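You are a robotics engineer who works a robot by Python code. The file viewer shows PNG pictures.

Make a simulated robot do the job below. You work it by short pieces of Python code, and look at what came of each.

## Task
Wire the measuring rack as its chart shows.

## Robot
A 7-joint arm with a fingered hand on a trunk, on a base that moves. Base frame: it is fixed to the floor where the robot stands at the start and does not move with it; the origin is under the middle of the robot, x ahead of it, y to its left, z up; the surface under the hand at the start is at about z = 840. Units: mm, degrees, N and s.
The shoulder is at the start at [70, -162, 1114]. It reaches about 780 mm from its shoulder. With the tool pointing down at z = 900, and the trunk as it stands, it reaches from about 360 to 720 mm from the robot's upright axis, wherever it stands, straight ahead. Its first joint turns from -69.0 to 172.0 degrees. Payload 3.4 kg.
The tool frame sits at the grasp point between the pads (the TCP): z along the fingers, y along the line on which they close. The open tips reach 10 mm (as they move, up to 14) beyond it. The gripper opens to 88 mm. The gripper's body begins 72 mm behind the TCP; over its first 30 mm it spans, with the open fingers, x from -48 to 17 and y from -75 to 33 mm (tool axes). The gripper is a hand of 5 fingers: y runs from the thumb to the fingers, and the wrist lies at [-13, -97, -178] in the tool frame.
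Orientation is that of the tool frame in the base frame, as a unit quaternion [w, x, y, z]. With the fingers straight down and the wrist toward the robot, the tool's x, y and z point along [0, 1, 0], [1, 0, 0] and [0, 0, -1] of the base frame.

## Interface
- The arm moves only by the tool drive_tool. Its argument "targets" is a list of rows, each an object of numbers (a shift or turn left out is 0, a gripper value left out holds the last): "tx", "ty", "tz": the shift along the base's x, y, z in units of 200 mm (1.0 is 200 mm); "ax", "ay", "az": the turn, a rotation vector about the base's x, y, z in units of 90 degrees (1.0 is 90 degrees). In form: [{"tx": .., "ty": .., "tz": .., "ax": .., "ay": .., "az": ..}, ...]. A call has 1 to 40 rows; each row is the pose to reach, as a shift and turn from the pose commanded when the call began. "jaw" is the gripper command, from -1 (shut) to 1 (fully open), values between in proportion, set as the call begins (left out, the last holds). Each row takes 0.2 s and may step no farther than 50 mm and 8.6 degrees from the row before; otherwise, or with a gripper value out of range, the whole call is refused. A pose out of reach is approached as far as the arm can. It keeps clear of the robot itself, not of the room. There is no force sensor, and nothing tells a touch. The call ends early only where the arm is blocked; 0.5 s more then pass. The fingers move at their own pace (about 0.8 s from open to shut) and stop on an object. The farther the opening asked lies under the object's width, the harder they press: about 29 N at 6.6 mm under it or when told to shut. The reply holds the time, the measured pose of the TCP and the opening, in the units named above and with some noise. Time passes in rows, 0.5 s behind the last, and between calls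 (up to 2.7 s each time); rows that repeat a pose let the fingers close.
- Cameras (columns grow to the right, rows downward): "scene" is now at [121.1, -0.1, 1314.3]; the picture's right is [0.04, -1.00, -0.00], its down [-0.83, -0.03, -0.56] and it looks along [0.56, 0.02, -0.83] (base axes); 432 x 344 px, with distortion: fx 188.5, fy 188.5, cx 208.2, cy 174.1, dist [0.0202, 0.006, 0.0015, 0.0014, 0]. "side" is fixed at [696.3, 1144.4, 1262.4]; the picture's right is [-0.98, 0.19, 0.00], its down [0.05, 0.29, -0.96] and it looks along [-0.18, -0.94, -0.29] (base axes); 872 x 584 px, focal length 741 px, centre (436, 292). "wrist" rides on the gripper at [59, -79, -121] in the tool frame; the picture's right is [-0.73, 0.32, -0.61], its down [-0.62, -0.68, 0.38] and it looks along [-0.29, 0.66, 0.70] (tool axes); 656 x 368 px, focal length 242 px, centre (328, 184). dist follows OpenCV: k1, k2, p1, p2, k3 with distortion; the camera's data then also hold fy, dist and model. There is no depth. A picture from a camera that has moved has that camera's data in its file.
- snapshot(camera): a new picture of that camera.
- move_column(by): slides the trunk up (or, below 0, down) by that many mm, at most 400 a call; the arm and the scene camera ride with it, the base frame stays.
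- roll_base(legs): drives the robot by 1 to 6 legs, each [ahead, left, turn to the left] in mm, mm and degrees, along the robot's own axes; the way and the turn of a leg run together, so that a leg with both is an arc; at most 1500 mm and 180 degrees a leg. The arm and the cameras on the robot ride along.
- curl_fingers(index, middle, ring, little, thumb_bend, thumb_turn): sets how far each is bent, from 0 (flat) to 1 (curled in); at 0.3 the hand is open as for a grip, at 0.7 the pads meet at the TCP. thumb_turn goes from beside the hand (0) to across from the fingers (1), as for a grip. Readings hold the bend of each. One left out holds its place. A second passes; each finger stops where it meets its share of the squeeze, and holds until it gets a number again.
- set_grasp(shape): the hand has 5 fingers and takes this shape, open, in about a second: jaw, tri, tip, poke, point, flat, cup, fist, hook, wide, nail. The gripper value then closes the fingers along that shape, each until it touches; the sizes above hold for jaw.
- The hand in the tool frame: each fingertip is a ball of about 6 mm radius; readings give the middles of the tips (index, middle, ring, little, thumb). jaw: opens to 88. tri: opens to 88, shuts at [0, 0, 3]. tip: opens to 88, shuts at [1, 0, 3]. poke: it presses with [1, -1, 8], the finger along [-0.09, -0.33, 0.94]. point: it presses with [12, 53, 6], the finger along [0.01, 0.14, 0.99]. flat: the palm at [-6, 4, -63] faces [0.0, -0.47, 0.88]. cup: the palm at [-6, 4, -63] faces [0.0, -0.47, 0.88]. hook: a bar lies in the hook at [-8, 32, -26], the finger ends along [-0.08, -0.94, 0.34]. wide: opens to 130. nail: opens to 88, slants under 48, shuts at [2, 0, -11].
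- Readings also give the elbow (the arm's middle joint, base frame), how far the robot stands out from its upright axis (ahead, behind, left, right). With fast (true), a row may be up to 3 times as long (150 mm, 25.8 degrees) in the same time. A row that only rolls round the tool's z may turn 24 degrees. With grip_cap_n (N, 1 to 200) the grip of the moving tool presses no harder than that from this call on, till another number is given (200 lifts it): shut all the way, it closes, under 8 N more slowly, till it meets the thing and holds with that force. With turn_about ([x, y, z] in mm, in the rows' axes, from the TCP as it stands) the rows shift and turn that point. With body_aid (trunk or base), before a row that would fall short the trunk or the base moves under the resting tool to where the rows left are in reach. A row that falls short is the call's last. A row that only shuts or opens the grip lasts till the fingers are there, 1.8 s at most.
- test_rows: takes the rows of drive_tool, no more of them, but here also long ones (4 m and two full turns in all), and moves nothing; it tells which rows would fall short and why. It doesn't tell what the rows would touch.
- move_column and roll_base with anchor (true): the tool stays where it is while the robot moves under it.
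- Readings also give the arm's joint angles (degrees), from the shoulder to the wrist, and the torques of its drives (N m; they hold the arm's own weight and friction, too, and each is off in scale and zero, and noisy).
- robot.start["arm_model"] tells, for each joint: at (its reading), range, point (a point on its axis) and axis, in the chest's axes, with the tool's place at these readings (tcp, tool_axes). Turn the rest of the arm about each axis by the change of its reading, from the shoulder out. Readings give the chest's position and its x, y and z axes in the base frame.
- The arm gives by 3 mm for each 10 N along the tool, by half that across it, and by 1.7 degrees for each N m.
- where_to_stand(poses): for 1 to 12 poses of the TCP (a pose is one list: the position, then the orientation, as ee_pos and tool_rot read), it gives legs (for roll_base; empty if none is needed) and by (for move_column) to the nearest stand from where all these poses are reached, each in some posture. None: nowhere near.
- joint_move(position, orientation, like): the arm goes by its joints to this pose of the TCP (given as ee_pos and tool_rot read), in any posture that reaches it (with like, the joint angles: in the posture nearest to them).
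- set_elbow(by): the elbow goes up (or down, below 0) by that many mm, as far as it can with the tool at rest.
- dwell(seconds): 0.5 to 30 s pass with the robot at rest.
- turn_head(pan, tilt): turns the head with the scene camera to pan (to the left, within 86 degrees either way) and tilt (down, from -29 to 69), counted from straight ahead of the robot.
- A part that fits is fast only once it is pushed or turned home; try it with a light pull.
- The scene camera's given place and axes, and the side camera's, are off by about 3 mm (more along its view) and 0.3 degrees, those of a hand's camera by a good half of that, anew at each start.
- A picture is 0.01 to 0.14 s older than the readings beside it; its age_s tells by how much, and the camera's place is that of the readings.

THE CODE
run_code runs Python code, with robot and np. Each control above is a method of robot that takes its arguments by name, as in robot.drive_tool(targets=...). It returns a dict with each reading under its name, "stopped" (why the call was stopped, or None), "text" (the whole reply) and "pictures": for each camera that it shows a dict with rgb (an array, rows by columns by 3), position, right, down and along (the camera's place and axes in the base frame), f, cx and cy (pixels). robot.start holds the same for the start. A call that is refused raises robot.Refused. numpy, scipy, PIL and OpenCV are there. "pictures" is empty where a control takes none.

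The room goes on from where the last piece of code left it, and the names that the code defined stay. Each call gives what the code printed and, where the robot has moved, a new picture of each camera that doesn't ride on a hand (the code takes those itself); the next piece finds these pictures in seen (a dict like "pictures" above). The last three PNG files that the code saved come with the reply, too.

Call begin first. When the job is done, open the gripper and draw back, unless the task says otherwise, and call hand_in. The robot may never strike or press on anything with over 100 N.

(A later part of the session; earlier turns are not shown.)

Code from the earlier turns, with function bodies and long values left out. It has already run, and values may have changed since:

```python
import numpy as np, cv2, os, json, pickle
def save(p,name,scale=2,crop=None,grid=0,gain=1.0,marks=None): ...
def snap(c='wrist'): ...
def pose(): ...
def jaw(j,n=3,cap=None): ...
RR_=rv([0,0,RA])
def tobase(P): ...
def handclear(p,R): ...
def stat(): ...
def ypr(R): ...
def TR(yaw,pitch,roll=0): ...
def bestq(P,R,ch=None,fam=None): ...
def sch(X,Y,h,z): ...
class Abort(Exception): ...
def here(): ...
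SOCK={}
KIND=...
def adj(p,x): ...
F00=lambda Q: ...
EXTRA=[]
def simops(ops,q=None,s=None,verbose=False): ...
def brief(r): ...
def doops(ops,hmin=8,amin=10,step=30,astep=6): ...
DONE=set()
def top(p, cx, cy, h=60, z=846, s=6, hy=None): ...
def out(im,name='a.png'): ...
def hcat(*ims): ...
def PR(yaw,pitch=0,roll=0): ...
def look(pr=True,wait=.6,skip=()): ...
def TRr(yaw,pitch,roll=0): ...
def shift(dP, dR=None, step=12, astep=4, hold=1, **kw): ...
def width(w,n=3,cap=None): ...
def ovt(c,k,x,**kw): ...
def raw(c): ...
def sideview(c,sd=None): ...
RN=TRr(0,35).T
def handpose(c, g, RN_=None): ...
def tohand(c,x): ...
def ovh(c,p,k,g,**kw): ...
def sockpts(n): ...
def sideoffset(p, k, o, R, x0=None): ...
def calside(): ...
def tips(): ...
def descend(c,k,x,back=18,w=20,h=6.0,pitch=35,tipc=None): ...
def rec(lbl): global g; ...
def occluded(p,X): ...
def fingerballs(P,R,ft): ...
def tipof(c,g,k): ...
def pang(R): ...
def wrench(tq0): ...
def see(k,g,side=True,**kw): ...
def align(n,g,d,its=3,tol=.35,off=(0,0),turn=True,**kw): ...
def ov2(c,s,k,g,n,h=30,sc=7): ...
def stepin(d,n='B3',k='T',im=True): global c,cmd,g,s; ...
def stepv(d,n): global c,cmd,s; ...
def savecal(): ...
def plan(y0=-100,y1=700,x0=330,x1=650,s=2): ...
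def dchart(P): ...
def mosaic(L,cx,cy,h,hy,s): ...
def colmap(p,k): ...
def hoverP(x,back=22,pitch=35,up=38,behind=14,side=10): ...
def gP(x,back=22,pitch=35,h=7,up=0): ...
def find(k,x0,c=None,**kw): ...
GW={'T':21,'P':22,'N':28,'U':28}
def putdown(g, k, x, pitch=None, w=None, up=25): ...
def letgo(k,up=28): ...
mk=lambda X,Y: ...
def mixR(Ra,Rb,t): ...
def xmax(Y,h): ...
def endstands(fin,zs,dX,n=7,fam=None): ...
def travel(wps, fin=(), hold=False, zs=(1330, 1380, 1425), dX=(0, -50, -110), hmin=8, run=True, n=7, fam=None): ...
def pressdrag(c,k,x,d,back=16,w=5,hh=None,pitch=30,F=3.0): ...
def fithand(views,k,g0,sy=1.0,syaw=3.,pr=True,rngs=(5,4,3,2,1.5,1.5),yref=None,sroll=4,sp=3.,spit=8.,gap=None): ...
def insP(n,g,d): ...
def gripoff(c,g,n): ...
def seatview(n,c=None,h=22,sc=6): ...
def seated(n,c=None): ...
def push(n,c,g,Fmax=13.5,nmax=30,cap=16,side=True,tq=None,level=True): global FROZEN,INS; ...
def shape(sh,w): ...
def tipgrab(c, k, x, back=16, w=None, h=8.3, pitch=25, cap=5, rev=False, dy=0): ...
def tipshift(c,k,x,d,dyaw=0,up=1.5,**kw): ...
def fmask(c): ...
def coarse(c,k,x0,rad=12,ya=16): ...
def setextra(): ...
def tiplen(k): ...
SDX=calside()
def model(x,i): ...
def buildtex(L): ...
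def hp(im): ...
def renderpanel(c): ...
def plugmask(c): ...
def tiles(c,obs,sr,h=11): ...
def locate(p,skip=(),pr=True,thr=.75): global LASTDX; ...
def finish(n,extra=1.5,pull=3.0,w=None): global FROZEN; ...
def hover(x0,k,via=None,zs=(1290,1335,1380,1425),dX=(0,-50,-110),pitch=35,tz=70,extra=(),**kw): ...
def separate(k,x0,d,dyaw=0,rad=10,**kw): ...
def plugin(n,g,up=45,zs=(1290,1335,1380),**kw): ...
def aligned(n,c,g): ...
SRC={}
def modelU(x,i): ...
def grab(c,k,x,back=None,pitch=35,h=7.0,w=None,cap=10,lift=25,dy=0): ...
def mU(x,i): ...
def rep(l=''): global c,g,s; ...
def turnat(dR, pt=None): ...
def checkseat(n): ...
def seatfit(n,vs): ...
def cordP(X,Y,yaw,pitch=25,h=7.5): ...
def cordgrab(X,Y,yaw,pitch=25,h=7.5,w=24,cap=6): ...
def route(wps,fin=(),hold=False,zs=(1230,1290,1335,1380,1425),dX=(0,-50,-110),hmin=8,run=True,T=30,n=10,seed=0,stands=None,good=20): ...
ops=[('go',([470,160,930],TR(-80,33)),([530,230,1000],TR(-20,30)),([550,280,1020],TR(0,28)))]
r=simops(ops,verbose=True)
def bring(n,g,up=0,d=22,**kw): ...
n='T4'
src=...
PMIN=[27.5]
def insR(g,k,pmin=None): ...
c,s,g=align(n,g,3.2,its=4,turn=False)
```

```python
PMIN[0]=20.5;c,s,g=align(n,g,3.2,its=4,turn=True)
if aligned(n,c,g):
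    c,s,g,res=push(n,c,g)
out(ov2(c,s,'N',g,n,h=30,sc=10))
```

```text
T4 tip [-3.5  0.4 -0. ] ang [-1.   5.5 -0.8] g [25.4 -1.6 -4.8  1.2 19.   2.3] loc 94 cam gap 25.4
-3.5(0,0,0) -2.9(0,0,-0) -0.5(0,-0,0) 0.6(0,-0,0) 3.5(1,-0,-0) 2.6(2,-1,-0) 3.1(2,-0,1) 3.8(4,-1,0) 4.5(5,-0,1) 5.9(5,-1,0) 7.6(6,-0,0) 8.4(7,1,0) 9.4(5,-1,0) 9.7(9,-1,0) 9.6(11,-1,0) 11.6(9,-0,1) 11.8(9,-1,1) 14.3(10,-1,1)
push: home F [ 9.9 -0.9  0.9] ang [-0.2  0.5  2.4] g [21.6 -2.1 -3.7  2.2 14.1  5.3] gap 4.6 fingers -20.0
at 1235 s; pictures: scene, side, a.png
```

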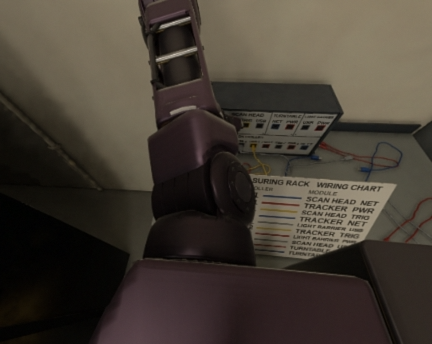

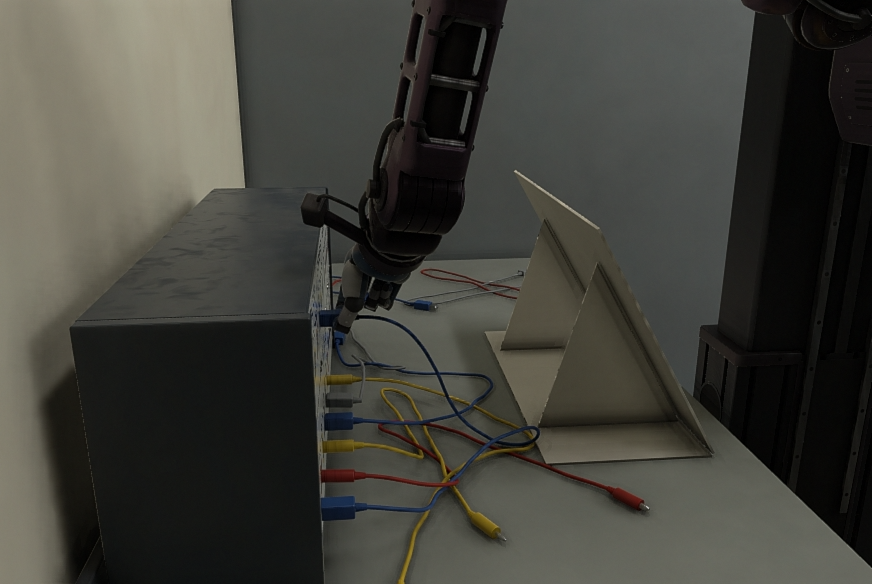

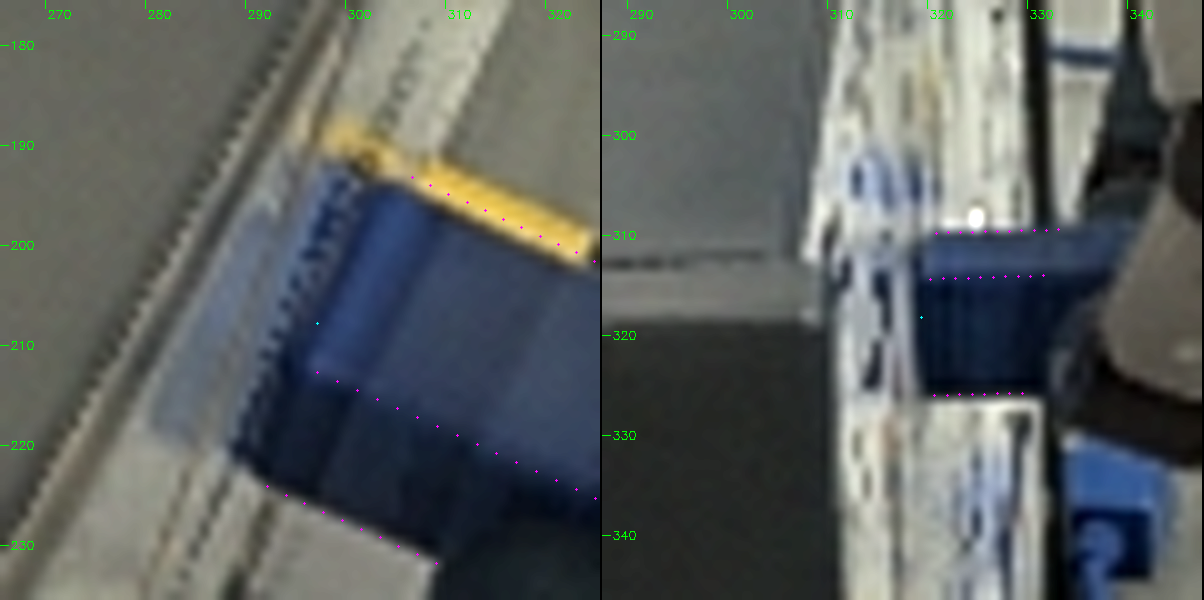

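```python
im=finish(n,extra=2.5);shift([-12,0,8]);im2=checkseat(n);savecal();out(hcat(im,im2),'a.png');stat()
```

```text
pressed 13.4 pulled -5.0 after 3
T4 seated [-0.4  0.1  0.4 -1.3  1.7 -0.1]
t 1246.0 P [ 573.9  429.7 1055.8] ypr [27.8 30.1 -0. ] q [ -16.  117.  -97.  130.    1.  -54. -104.] elb [ 471.  566. 1446.] w 24.9 stand [  25.  471.   89. 1334.] clr ('chart', 75.3)
at 1246 s; pictures: scene, side, a.png
```

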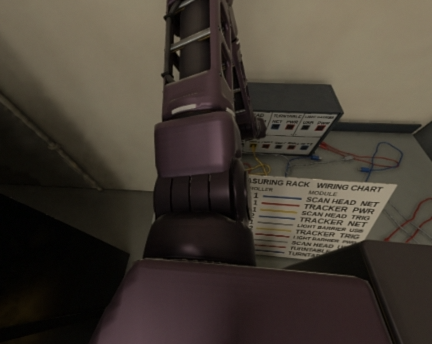

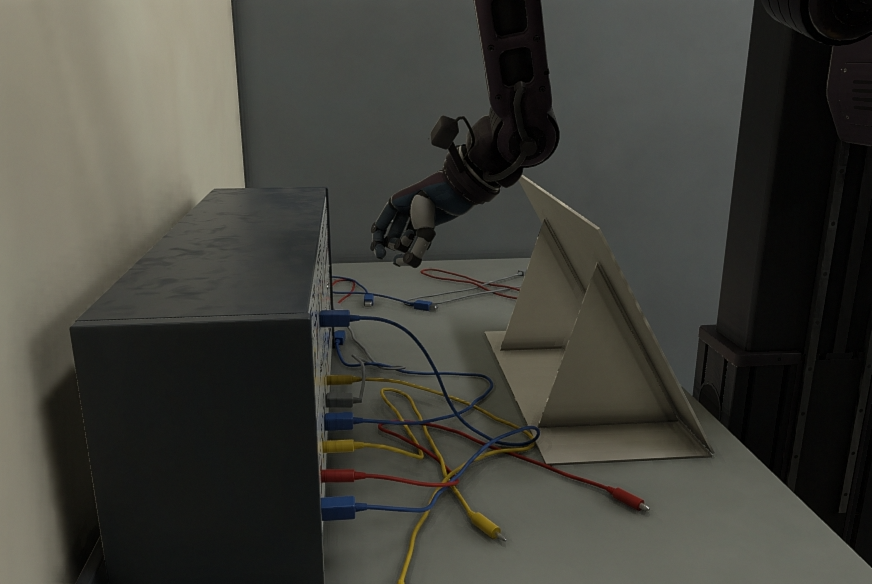

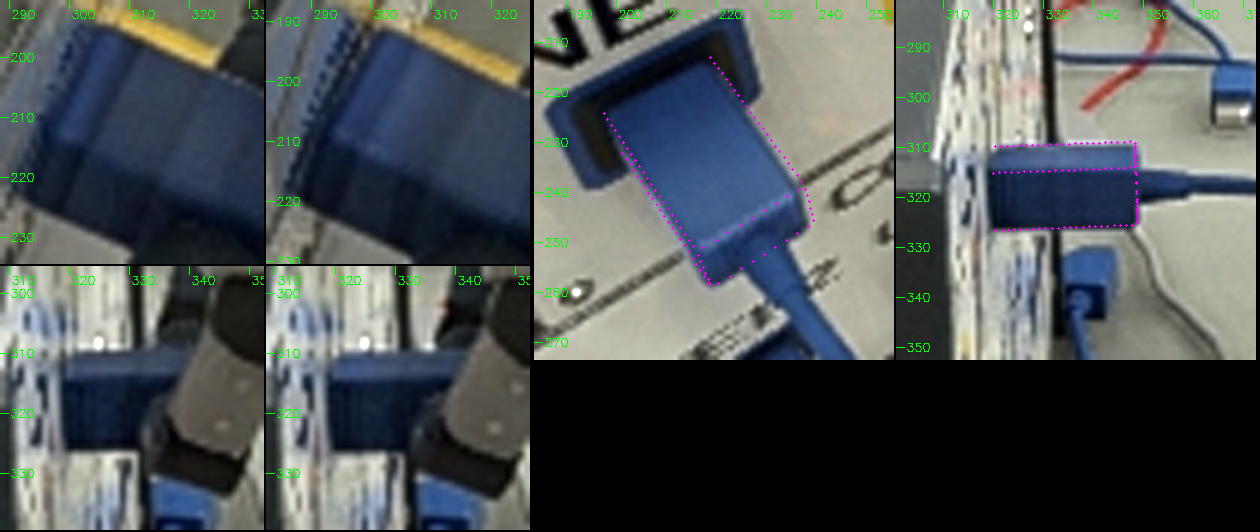

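```python
src='''
def setextra():
    EXTRA[:]=[(SOCK[n]-[48,9,8],SOCK[n]+[0,9,8]) for n in DONE]
    for n in DONE:
        if n[0]=='T':
            Y=SOCK[n][1];EXTRA.append((np.array([550,Y-6,985.]),np.array([600,Y+6,1016.])));EXTRA.append((np.array([505,Y-6,900.]),np.array([550,Y+6,990.])))
'''
open('lib40.py','w').write(src);exec(src);setextra()
x0=[478,-68,155]
for pitch in(35,20,5):
    P,R=gP(x0,21,pitch);print(pitch,handclear(tobase(P),R),endstands([(P,R)],(1230,1290,1350,1425),(0,-60,-130),5))
    E=endstands([(P,R)],(1230,1290,1350,1425),(0,-60,-130),2)
    for e in E: print(bestq(P,R,sch(e[1],e[2],90,e[3]),fam=F00)[1].round(0))
```

```text
35 {'chart': 153.3, 'rack': 182.7, 'table': -3.7, 'back': 230.5, 'right': 228.2} [(np.float64(21.168580173070247), 25, -139, 1350), (np.float64(11.49524683973691), -35, -139, 1290), (np.float64(7.428580173070244), 25, -104, 1290), (np.float64(6.535246839736914), 25, -69, 1350), (np.float64(3.728580173070244), -35, -104, 1230)]
[ -41.   60.  -47.   47. -132.  -63. -112.]
[ -48.   67.  -42.   43. -134.  -70. -102.]
20 {'chart': 149.7, 'rack': 183.9, 'table': 7.2, 'back': 245.5, 'right': 239.5} [(np.float64(27.05524683973691), -35, -141, 1350), (np.float64(26.40524683973691), 25, -141, 1425), (np.float64(25.388580173070245), 25, -106, 1350), (np.float64(20.12191350640358), -35, -71, 1350), (np.float64(19.581913506403577), -105, -141, 1290)]
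[ -32.   68.  -67.   48. -113.  -57. -123.]
[ -21.   54.  -77.   39. -109.  -56. -129.]
5 {'chart': 145.6, 'rack': 185.4, 'table': 14.4, 'back': 254.6, 'right': 252.4} [(np.float64(26.348580173070246), -105, -142, 1350), (np.float64(26.108580173070244), -105, -107, 1290), (np.float64(25.798580173070246), -35, -142, 1425), (np.float64(24.87524683973691), -105, -142, 1230), (np.float64(22.931913506403582), 25, -2, 1425)]
[ -10.   68. -106.   40.  -90.  -56. -129.]
[ -31.   80.  -83.   56.  -92.  -59. -136.]
at 1246 s; pictures: none, as the robot has not moved
```

```python
P,R=hoverP(x0,21,up=48)
ops=route([(P+[0,0,90],R),(P,R)],[gP(x0,21)],run=False,T=50,stands=[(25,-139,1350),(0,-139,1330),(25,-125,1335),(-15,-139,1350)]);print(brief(simops(ops,verbose=True)))
```

```text
Traceback (most recent call last):
  File "code159", line 2, in <module>
    ops=route([(P+[0,0,90],R),(P,R)],[gP(x0,21)],run=False,T=50,stands=[(25,-139,1350),(0,-139,1330),(25,-125,1335),(-15,-139,1350)]);print(brief(simops(ops,verbose=True)))
Abort: no route
at 1246 s; pictures: none, as the robot has not moved
```

```python
doops([('go',([560,400,1075],TR(30,25))),('base',25,-100)]);stat()
ops=route([(P+[0,0,90],R),(P,R)],[gP(x0,21)],run=False,T=40,stands=[(25,-139,1350),(0,-139,1330),(25,-125,1335),(-15,-139,1350)]);print(brief(simops(ops,verbose=True)))
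```

```text
t 1250.6 P [ 559.1 -183.7 1075.4] ypr [30.  25.  -0.2] q [ -16.  120. -105.  132.  -10.  -50. -100.] elb [ 465.  -14. 1462.] w 24.9 stand [  24. -109.   89. 1333.] clr ('chart', 204.7)
Traceback (most recent call last):
  File "code160", line 2, in <module>
    ops=route([(P+[0,0,90],R),(P,R)],[gP(x0,21)],run=False,T=40,stands=[(25,-139,1350),(0,-139,1330),(25,-125,1335),(-15,-139,1350)]);print(brief(simops(ops,verbose=True)))
Abort: no route
at 1251 s; pictures: scene, side
```

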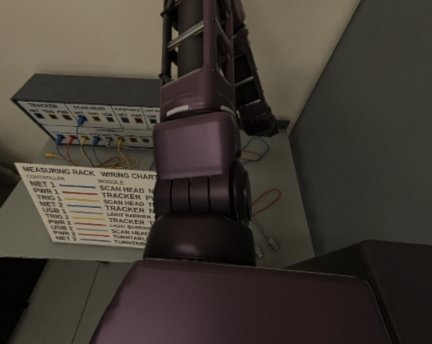

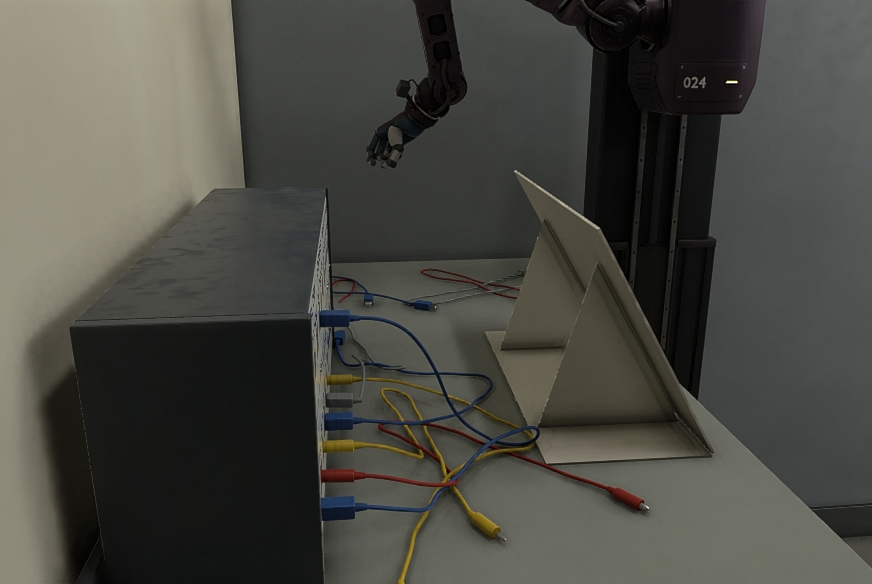

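```python
print(P,ypr(R))
for st in[(25,-139,1350),(-15,-139,1350)]:
    ops=[('anchor',*st[:2]),('acol',st[2]),('go',([520,-120,1000],TR(70,20))),('go',([510,-100,980],TR(110,25))),('go',([505,-90,960],TR(140,30))),('go',(P+[0,0,40],R)),('go',(P,R)),('go',gP(x0,21))]
    print(brief(simops(ops,verbose=True)))
```

```text
[509.87 -71.83 884.38] [155.  35.   0.]
   anchor True [ 559. -182. 1078.] [ -19.  122.  -97.  134.   -3.  -49. -105.] 10 189 197
   acol True [ 559. -182. 1078.] [ -19.  119.  -96.  133.   -1.  -51. -106.] 10 189 197
   go True [ 520. -120. 1000.] [ -22.  103.  -91.  129.  -22.  -72. -130.] 9 184 144
   go True [ 510. -100.  980.] [ -27.   96.  -95.  112.  -59.  -79. -135.] 2 181 144
   go True [505. -90. 960.] [ -28.   90.  -95.   91.  -86.  -78. -134.] 2 166 124
   go True [510. -72. 924.] [ -24.   83.  -91.   70. -104.  -76. -124.] 2 166 84
   go True [510. -72. 884.] [ -22.   75.  -90.   60. -105.  -74. -120.] 2 138 44
   go True [493. -75. 836.] [ -20.   65.  -90.   48. -106.  -72. -118.] 2 90 -4
{'ok': True, 'mm': 2, 'arm': 90, 'hand': -4, 'leg': 59, 'q': array([ -20.,   65.,  -90.,   48., -106.,  -72., -118.]), 'me': 9, 's': array([  25., -139.,   89., 1350.])}
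   anchor True [ 559. -182. 1078.] [ -20.  123.  -96.  126.   -2.  -40. -105.] 15 189 197
   acol True [ 559. -182. 1078.] [ -20.  120.  -95.  124.   -1.  -42. -106.] 15 189 197
   go True [ 520. -120. 1000.] [ -23.  105.  -91.  122.  -23.  -63. -126.] 15 183 144
   go True [ 510. -100.  980.] [ -26.   96.  -96.  104.  -61.  -74. -128.] 7 181 144
   go True [505. -90. 960.] [ -27.   89.  -95.   81.  -88.  -78. -124.] 3 166 124
   go True [510. -72. 924.] [ -22.   79.  -93.   56. -105.  -79. -113.] 2 166 84
   go True [510. -72. 884.] [ -21.   69.  -92.   41. -107.  -78. -108.] 2 138 44
   go True [493. -75. 837.] [ -19.   54.  -93.   19. -109.  -79. -100.] 2 90 -4
{'ok': True, 'mm': 2, 'arm': 90, 'hand': -4, 'leg': 84, 'q': array([ -19.,   54.,  -93.,   19., -109.,  -79., -100.]), 'me': 2, 's': array([ -15., -139.,   89., 1350.])}
at 1251 s; pictures: none, as the robot has not moved
```

```python
P,R=hoverP(x0,21,up=48,pitch=30)
ops=[('anchor',25,-139),('acol',1350),('go',([540,-130,1000],TR(70,8)),([530,-100,960],TR(115,12)),([515,-85,920],TR(145,22)),(P,R))]
r=simops(ops);print(brief(r),brief(simops([('go',gP(x0,21,32))],q=r['q'],s=r['s'])))
doops(ops);width(GW['N'],4);c,x=find('N',x0,rad=14,ya=20);out(hcat(ovt(c,'N',x,h=50,s=6,gain=2),top(c,490,-75,h=60,hy=80,s=5)));stat()
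```

```text
{'ok': True, 'mm': 10, 'arm': 147, 'hand': 48, 'leg': 59, 'q': array([ -26.,   78.,  -84.,   66., -103.,  -68., -127.]), 'me': 13, 's': array([  25., -139.,   89., 1350.])} {'ok': True, 'mm': 13, 'arm': 95, 'hand': -2, 'leg': 999, 'q': array([ -23.,   67.,  -84.,   54., -108.,  -68., -123.]), 'me': 13, 's': array([  25., -139.,   89., 1350.])}
found [474.9 -56.6 845.5 149.1   0.    0. ] score 0.93
t 1259.9 P [510.7 -74.5 884.1] ypr [154.9  29.9  -0.1] q [ -28.   79.  -82.   68. -103.  -68. -128.] elb [ 483. -114. 1268.] w 24.9 stand [  26. -143.   89. 1347.] clr ('table', 148.3)
at 1260 s; pictures: scene, side, a.png
```

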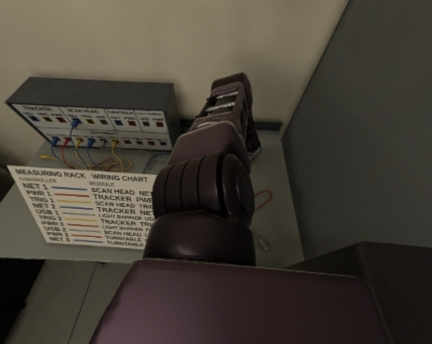

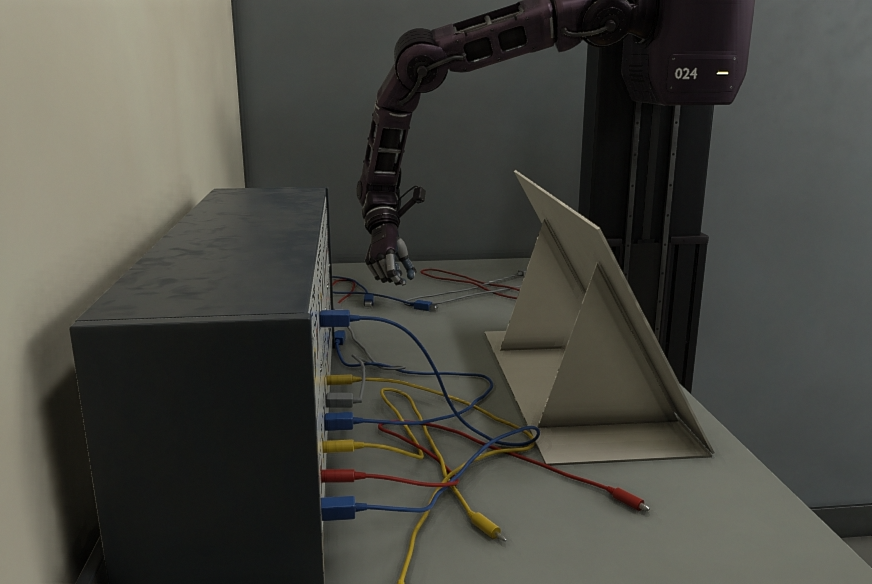

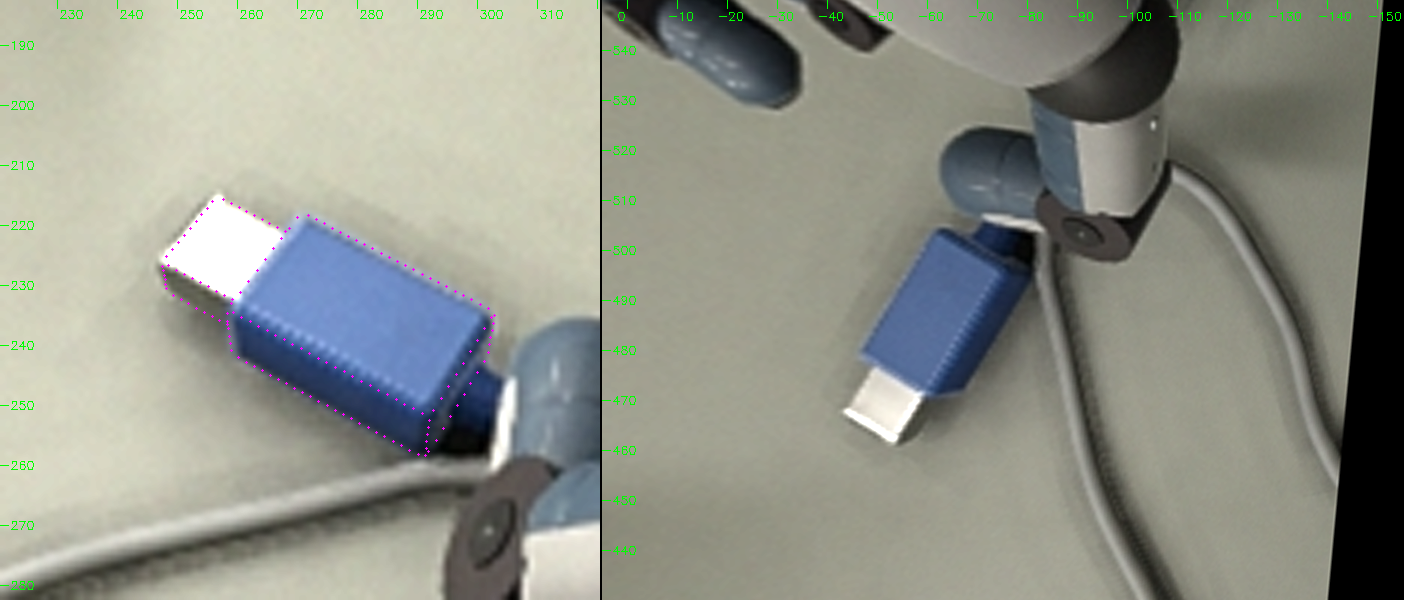

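```python
im=tipshift(c,'N',x,[12,42],dyaw=-30,back=12,h=9.3,pitch=25)
x1=[x[0]+12,x[1]+42,x[3]-30];x1[:2]=(x[:2]-PR(x[3])[:2,0]*12+[12,42]+PR(x[3]-30)[:2,0]*12).tolist()
doops([('go',hoverP(x1,21,up=44,behind=15,side=8))],hmin=5);shape('nail',GW['N']);c,x=find('N',x1,rad=14,ya=20)
out(hcat(im,ovt(c,'N',x,h=50,s=4,gain=1.3),top(c,495,-30,h=50,hy=70,s=4)));stat()
```

```text
tip down err [-1.3 -1.   0.4] F [ 0.2 -0.  -0.2]
(12.4, [0.9, 12.1, 4.0], [0.3, -13.7, 2.3])
found [491.2  -8.3 845.5 121.9   0.   -0. ] score 0.93
t 1281.2 P [514.1 -33.4 880.8] ypr [119.3  34.6  -0.1] q [ -29.   80.  -75.   87.  -70.  -65. -132.] elb [ 485. -106. 1276.] w 26.4 stand [  25. -142.   89. 1346.] clr ('table', 134.8)
at 1281 s; pictures: scene, side, a.png
```

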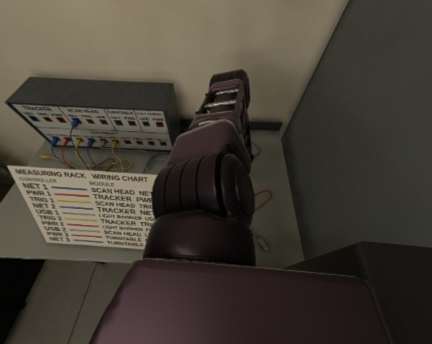

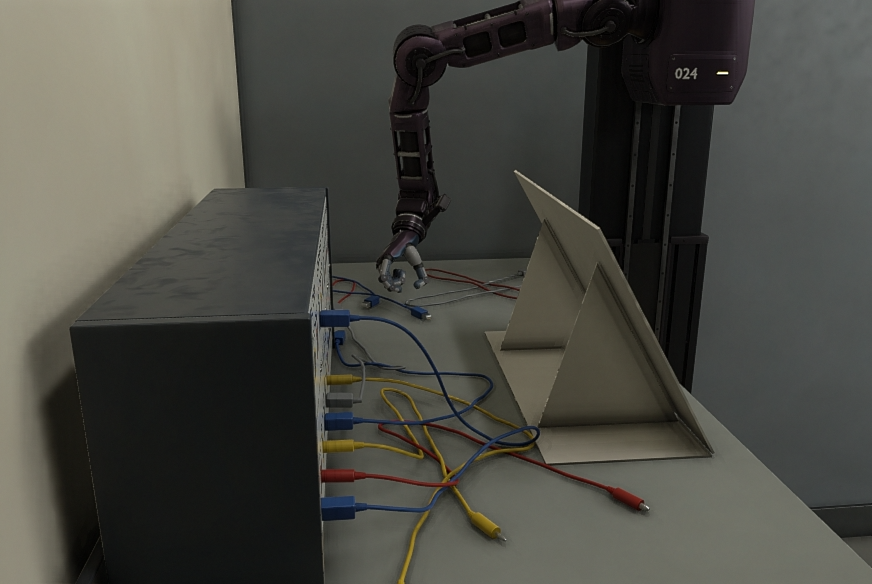

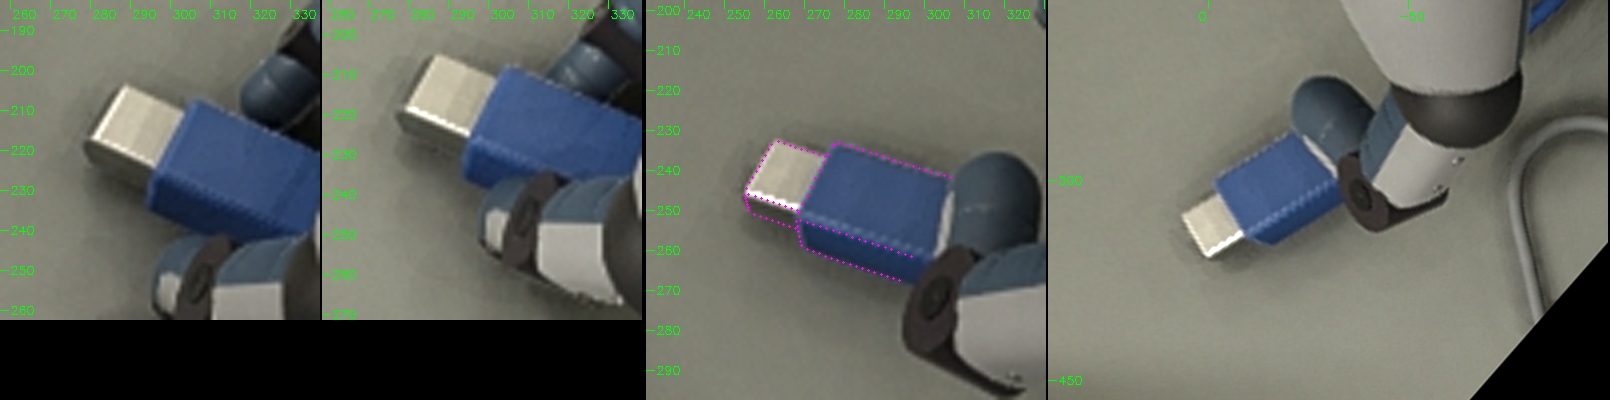

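```python
PMIN[0]=27.5
c,g,im=grab(c,'N',x);out(im,'a.png')
ops=[('go',([520,-20,905],TR(110,30)),([540,0,945],TR(50,28)),([560,20,950],TR(5,30)))];r=simops(ops);print(brief(r))
if r['ok'] and r['mm']>4 and r['hand']>10:
    doops(ops,step=20,astep=5);c,s,g=see('N',g);print(g.round(1),tips());out(save(s,None,3,(300,180,600,400),gain=1.4),'b.png')
stat()
```

```text
down err [ 0.8  0.5 -0.8] F [-0.4 -0.3 -0.7]
hold [20.1 -1.   1.7 -0.2  5.4  1.1] (10.5, [1.7, 10.3, -10.6], [3.1, -14.8, -10.9])
{'ok': False, 'mm': 1, 'arm': 9, 'hand': 46, 'leg': 999, 'q': array([  37.,   89.,  -97.,  109.,   47.,  -80., -147.]), 'me': 1, 's': array([  25., -142.,   89., 1346.])}
t 1290.6 P [500.3 -22.4 861.5] ypr [122.1  35.4  -0.2] q [ -27.   77.  -74.   84.  -73.  -62. -133.] elb [ 478. -113. 1256.] w 10.5 stand [  25. -142.   89. 1346.] clr ('table', 114.4)
at 1291 s; pictures: scene, side, a.png
```

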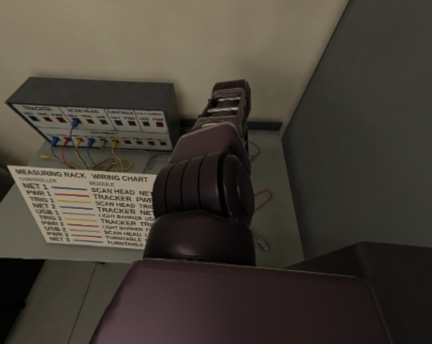

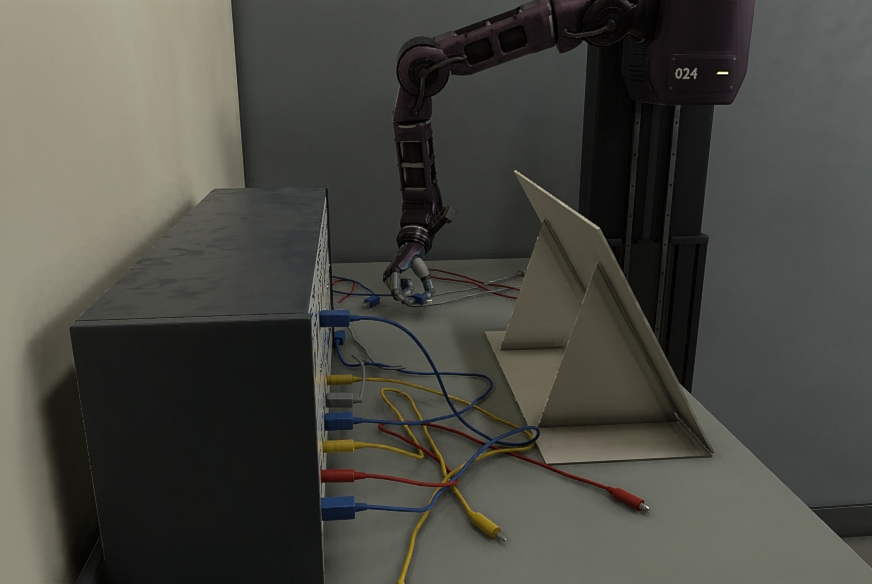

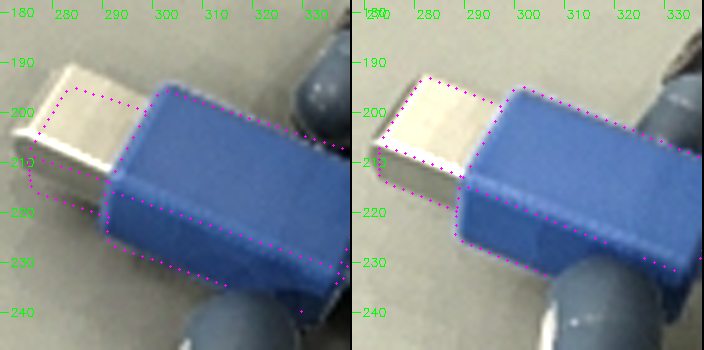

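```python
ops=[('go',([520,-20,905],TR(110,30))),('anchor',0,0),('go',([540,0,945],TR(50,28)),([560,20,950],TR(5,30)))];r=simops(ops,verbose=True);print(brief(r))
assert r['ok'] and r['mm']>4 and r['hand']>10 and r['arm']>15
doops(ops,step=20,astep=5);c,s,g=see('N',g);print(g.round(1),tips())
n='B10';c,s,g=plugin(n,g);out(ov2(c,s,'N',g,n,h=30,sc=10));print(aligned(n,c,g))
```

```text
go True [520. -20. 905.] [ -29.   88.  -73.  100.  -54.  -64. -140.] 17 142 46
   anchor True [520. -20. 905.] [ -41.   77.  -83.   80.  -65.  -78. -120.] 3 118 46
   go True [560.  20. 950.] [ -25.   98.  -60.  107.   51.  -56. -130.] 3 9 46
{'ok': True, 'mm': 3, 'arm': 9, 'hand': 46, 'leg': 87, 'q': array([ -25.,   98.,  -60.,  107.,   51.,  -56., -130.]), 'me': 25, 's': array([   0.,    0.,   89., 1346.])}
Traceback (most recent call last):
  File "code165", line 2, in <module>
    assert r['ok'] and r['mm']>4 and r['hand']>10 and r['arm']>15
           ^^^^^^^^^^^^^^^^^^^^^^^^^^^^^^^^^^^^^^^^^^^^^^^^^^^^^^
AssertionError
at 1291 s; pictures: none, as the robot has not moved
```

```python
best=[]
for Yb in(-100,-60,-20):
  for Xb in(25,-20):
    for Yt in(-90,-50):
        ops=[('go',([530,-40,905],TR(105,22))),('anchor',Xb,Yb),('go',([580,Yt,945],TR(50,22)),([580,Yt,950],TR(5,30)))];r=simops(ops)
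        if r['ok']: best.append((min(r['mm']*2,r['arm']/2,r['hand']),ops,r))
best.sort(key=lambda a:-a[0]);ops,r=best[0][1:];print(brief(r),ops[1])
assert best[0][0]>12
doops(ops,step=20,astep=5);c,s,g=see('N',g);print(g.round(1),tips())
n='B10';c,s,g=plugin(n,g);out(ov2(c,s,'N',g,n,h=30,sc=10));print(aligned(n,c,g))
```

```text
{'ok': True, 'mm': 19, 'arm': 80, 'hand': 40, 'leg': 88, 'q': array([ -26.,   98.,  -62.,   99.,   55.,  -49., -137.]), 'me': 32, 's': array([ -20., -100.,   89., 1346.])} ('anchor', -20, -100)
[21.4 -2.5 -1.5  2.  11.2  5.6] (10.5, [1.7, 10.3, -10.6], [1.6, -15.2, -11.5])
travel C [  25.  224.   89. 1290.] mm 31 30 arm 63 60 hand 35 ex 1 q [ -29.   94.  -67.   91.   63.  -43. -142.]
B10 tip [-9.3 -0.2 -0.1] ang [ 1.9 10.4 -0.5] g [22.4 -3.3 -3.4  4.8 16.1  2.1] loc 112 cam gap 45.0
B10 tip [-2.5 -0.1 -0.3] ang [-1.1  5.8 -0.3] g [21.9 -2.8 -2.8  1.9 11.4  2.5] loc 123 cam gap 38.3
True
at 1315 s; pictures: scene, side, a.png
```

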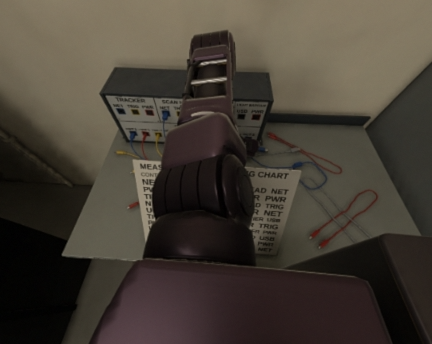

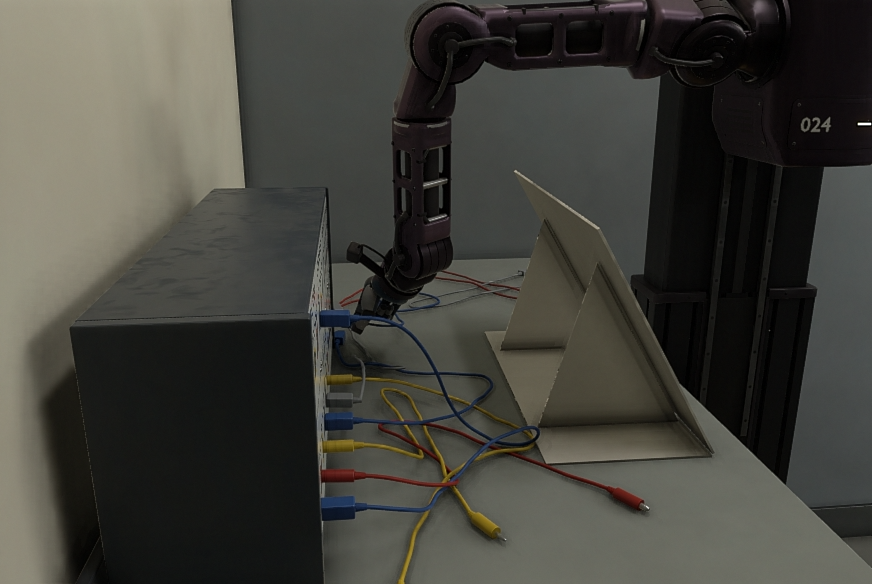

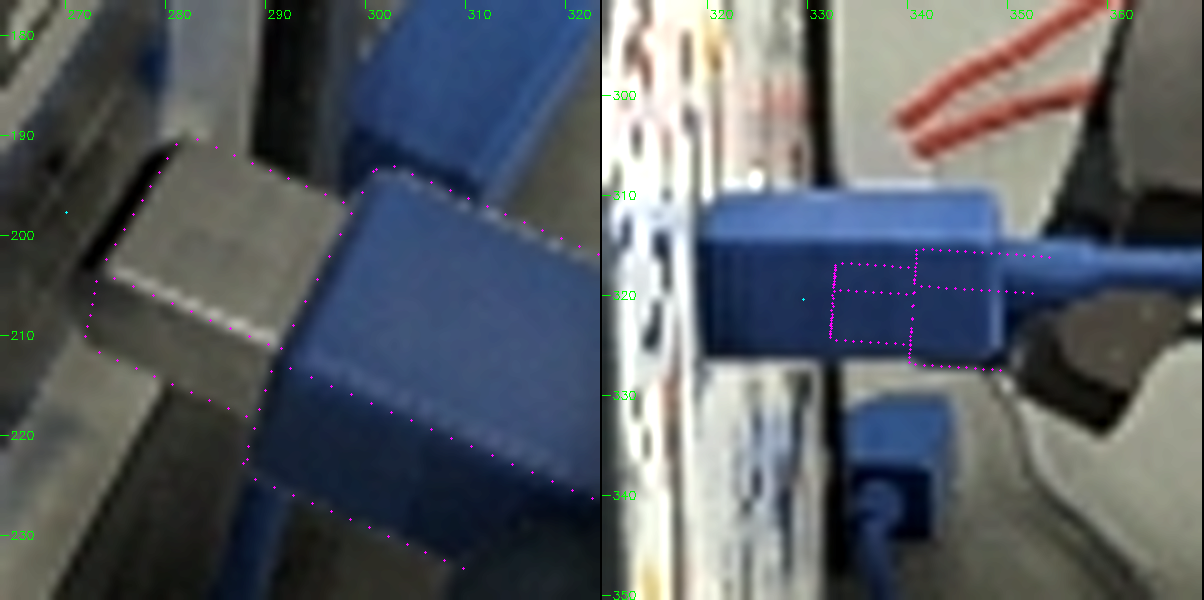

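```python
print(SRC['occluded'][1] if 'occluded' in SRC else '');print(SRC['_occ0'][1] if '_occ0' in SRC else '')
src='''
def sideview(c,sd=None):
    sd=adj(sd or snap('side'),SDX);B=list(c['balls'])
    for m in DONE:
        if SOCK[m][1]>c['P'][1]+35 and m[0]=='T':
            r=9.5 if KIND[m] in'NU' else 7
            B+=[(SOCK[m]-[d,0,0],r) for d in(0,6,12,18,24)]+[(SOCK[m]-[d,0,d*.03],4.5) for d in(32,37,42,47,52)]
    sd['balls']=B;sd.pop('fl',None);return sd
'''
open('lib41.py','w').write(src);exec(src)
shift([-14,0,24],step=6);gs=[]
for i in range(3):
    c,s,g=see('N',g,rngs=(3,2,1.5,1.5));gs.append(g);print(g.round(1),c['n'],tips())
out(ov2(c,s,'N',g,n,h=30,sc=10))
```

```text
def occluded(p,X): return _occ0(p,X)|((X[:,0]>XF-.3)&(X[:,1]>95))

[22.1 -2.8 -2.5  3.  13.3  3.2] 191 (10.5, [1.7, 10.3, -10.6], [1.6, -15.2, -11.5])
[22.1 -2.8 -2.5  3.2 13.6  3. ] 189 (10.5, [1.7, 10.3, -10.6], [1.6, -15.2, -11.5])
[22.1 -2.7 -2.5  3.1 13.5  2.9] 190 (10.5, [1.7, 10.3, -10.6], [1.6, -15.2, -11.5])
at 1317 s; pictures: scene, side, a.png
```

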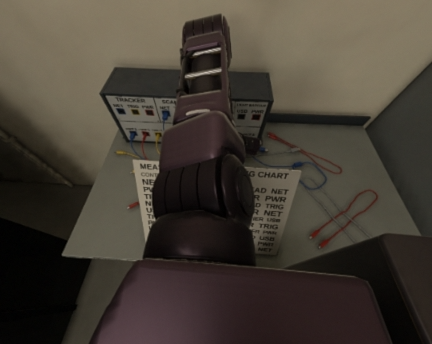

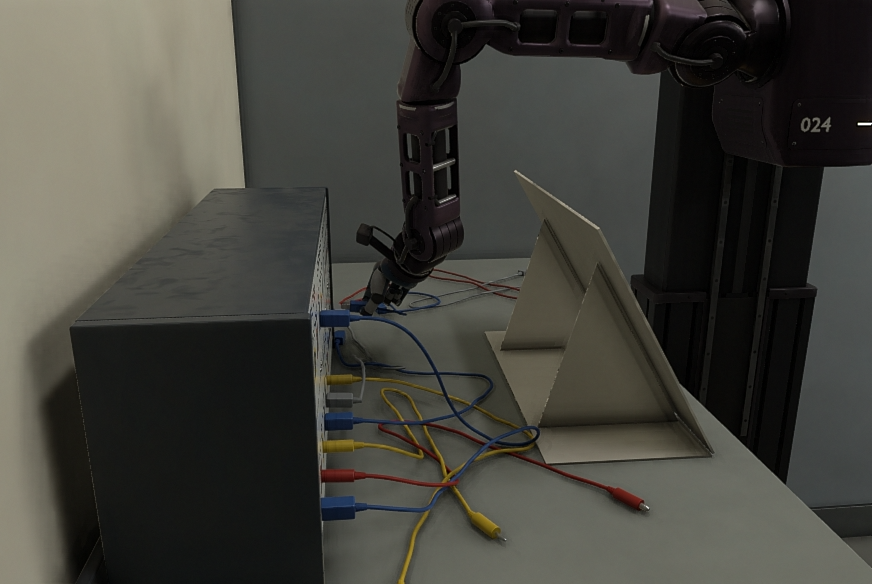

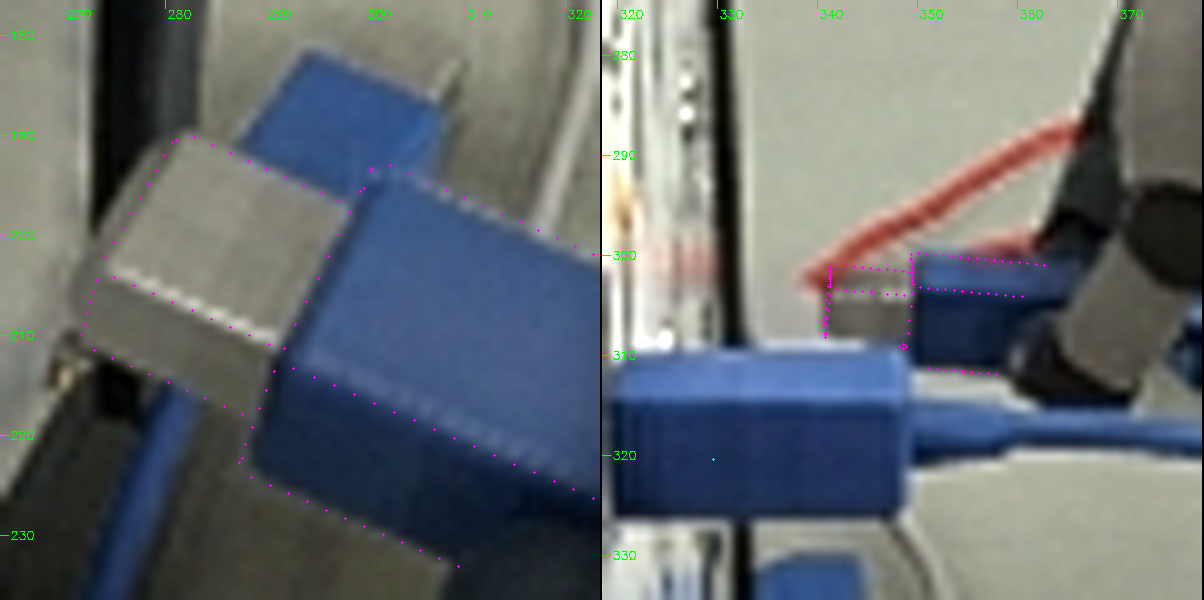

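```python
g=np.mean(gs,0);PMIN[0]=27
kw=dict(side=False,sy=.3,sp=.6,spit=2,syaw=1,sroll=1)
c,s,g=align(n,g,9,its=2,**kw);c,s,g=align(n,g,3,its=4,turn=False,**kw)
im0=ovh(c,c,'N',g,h=28,s=10,gain=2,extra=[SOCK[n]],ctr=handpose(c,g)[0])
if aligned(n,c,g): c,s,g,res=push(n,c,g,side=False)
out(hcat(im0,ovh(c,c,'N',g,h=28,s=10,gain=2,extra=[SOCK[n]],ctr=handpose(c,g)[0])))
```

```text
B10 tip [-9.  -0.  -0.5] ang [ 0.1  5.8 -0.8] g [21.7 -2.4 -2.   2.4 12.5  3.2] loc 117 cam gap 43.3
B10 tip [-2.7  1.6 -0.9] ang [ 0.   6.4 -1.1] g [22.  -2.8 -2.   2.3 13.   2.7] loc 118 cam gap 37.4
at 1326 s; pictures: scene, side, a.png
```

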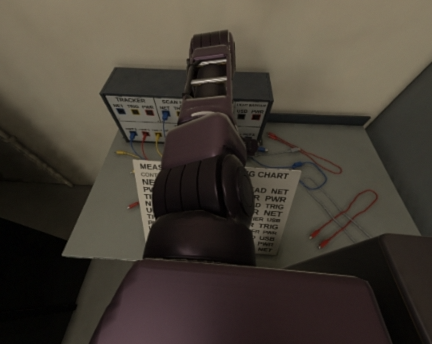

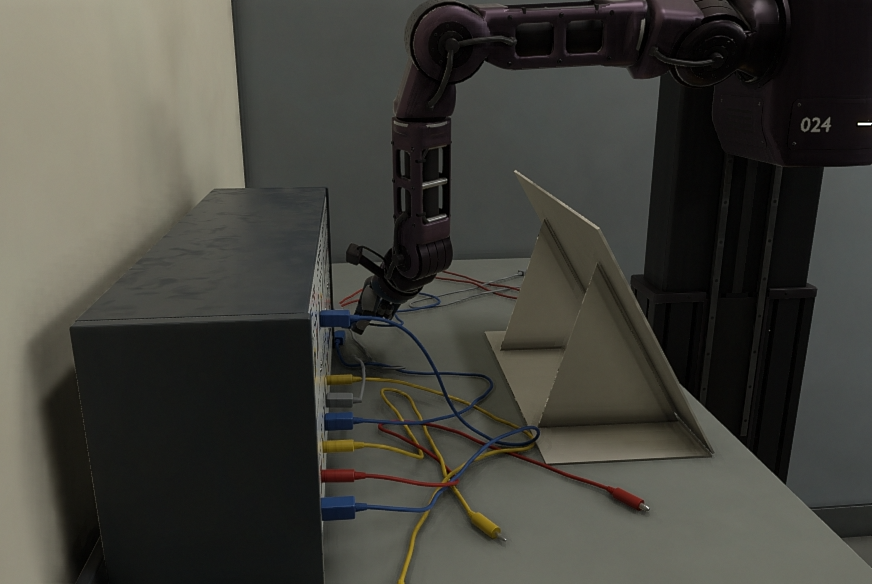

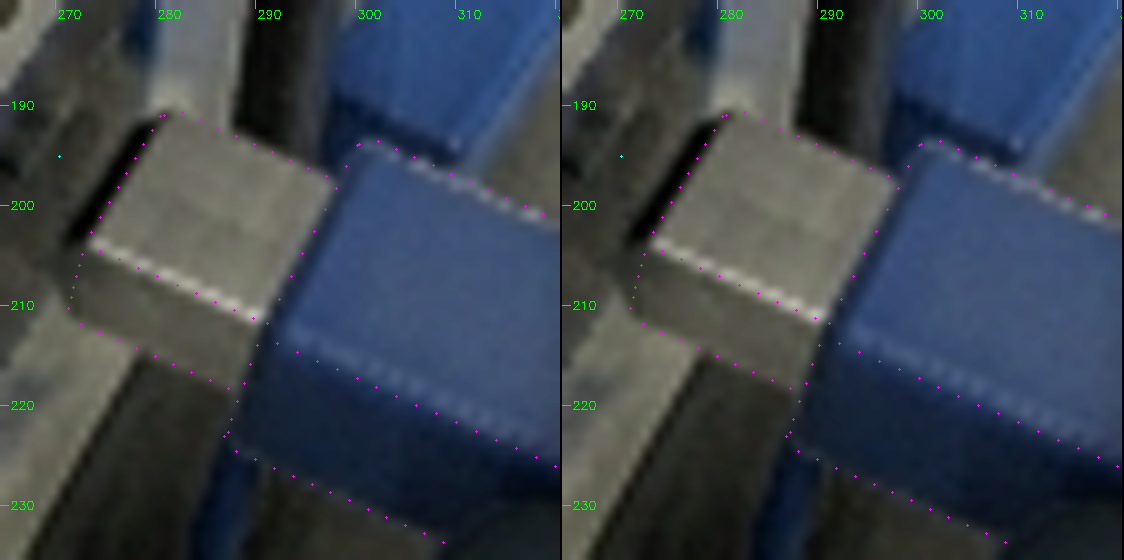

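```python
src='''
def trim(n,g,d=2.8,its=5,tol=.45,**kw):
    k=KIND[n]
    for it in range(its):
        E=[]
        for j in range(2):
            c,s,g=see(k,g,**kw);E.append(SOCK[n]-[d,0,0]-tipof(c,g,k))
        e=np.mean(E,0);print('  e',np.round(E,1).tolist(),c['n'])
        if np.abs(e[1:]).max()<tol and abs(e[0])<1: break
        if it<its-1: shift(e*.8,step=3)
    return c,s,g
'''
open('lib42.py','w').write(src);exec(src)
c,s,g=trim(n,g,**kw);print(g.round(1))
im0=ovh(c,c,'N',g,h=28,s=10,gain=2,extra=[SOCK[n]],ctr=handpose(c,g)[0])
if aligned(n,c,g): c,s,g,res=push(n,c,g,side=False)
out(hcat(im0,ovh(c,c,'N',g,h=28,s=10,gain=2,extra=[SOCK[n]],ctr=handpose(c,g)[0])))
```

```text
e [[-0.1, -1.6, 0.9], [-0.1, -1.6, 0.9]] 118
  e [[-0.4, -0.2, 0.7], [-0.3, -0.1, 0.8]] 112
  e [[0.5, -0.5, -0.7], [0.6, -0.5, -0.6]] 120
  e [[-0.5, 0.2, 0.4], [-0.6, 0.3, 0.5]] 117
  e [[0.3, -0.1, 0.1], [0.3, -0.2, -0.1]] 118
[21.9 -2.7 -1.8  2.5 13.2  2.4]
-3.1(0,0,0) -1.8(0,0,-0) -0.3(1,-0,-0) 0.8(0,0,-0) 1.4(1,0,0) 2.0(1,-0,-1) 2.6(2,0,0) 3.8(3,-1,-0) 4.3(4,0,0) 6.4(4,0,1) 6.9(6,-1,-0) 7.4(8,-1,0) 8.1(8,0,1) 8.2(10,-0,1) 9.3(12,-1,0) 10.2(9,1,2) 12.5(10,-0,1) 12.6(12,-1,-0) 13.0(15,0,0)
push: home F [14.5  0.1  0. ] ang [ 1.8  3.2 -0.1] g [18.5 -1.5  0.2  4.3 10.2  3.3] gap 19.2 fingers -20.3
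at 1354 s; pictures: scene, side, a.png
```

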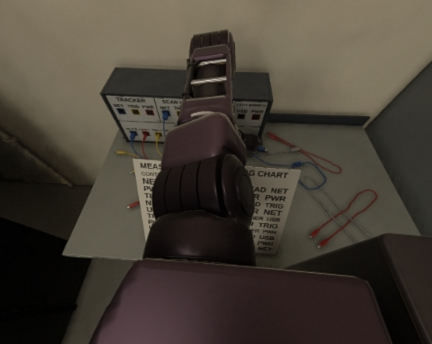

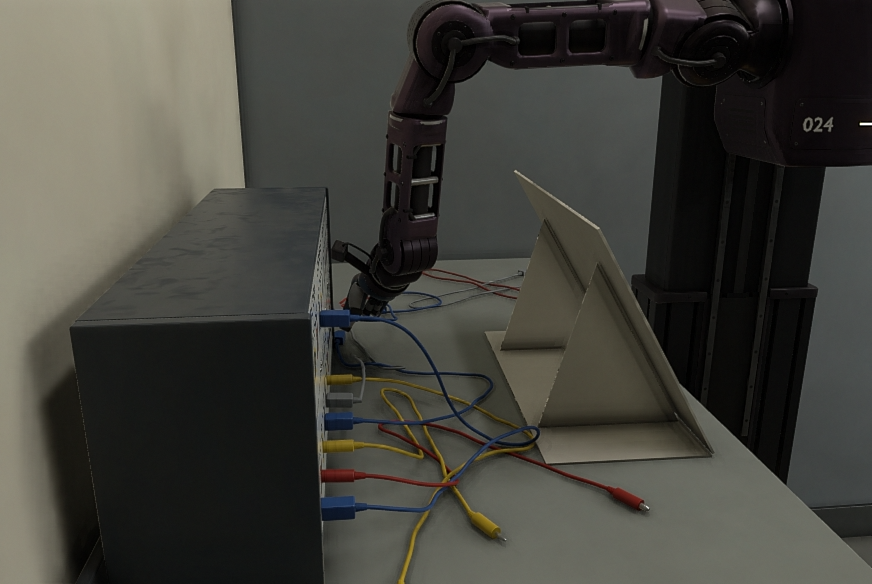

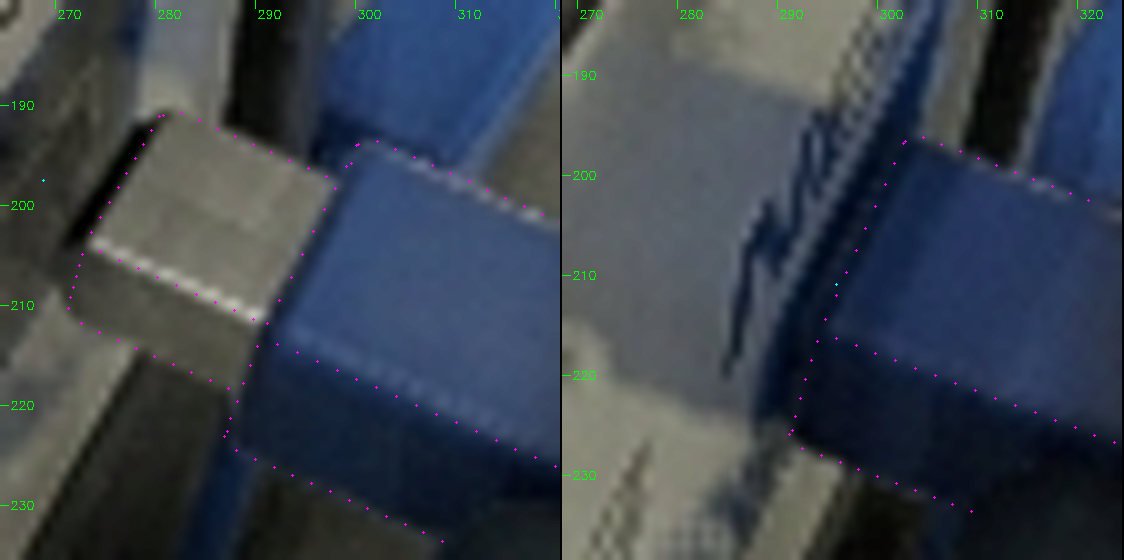

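```python
im=finish(n,extra=1);im2=checkseat(n);savecal();out(hcat(im,im2),'a.png');c=look(pr=False);out(save(c,None,2,gain=1.6),'b.png');stat()
```

```text
pressed 16.2 pulled -3.8 after 4
B10 seated [-0.9  0.5  0.1 -2.2 -0.  -0. ]
t 1365.3 P [575.3 109.3 940.1] ypr [27.8 30.1  0.1] q [-28.  97. -97. 115.  -8. -58. -90.] elb [ 493.  290. 1304.] w 24.7 stand [  25.  221.   90. 1292.] clr ('chart', 29.3)
at 1365 s; pictures: scene, side, a.png, b.png
```

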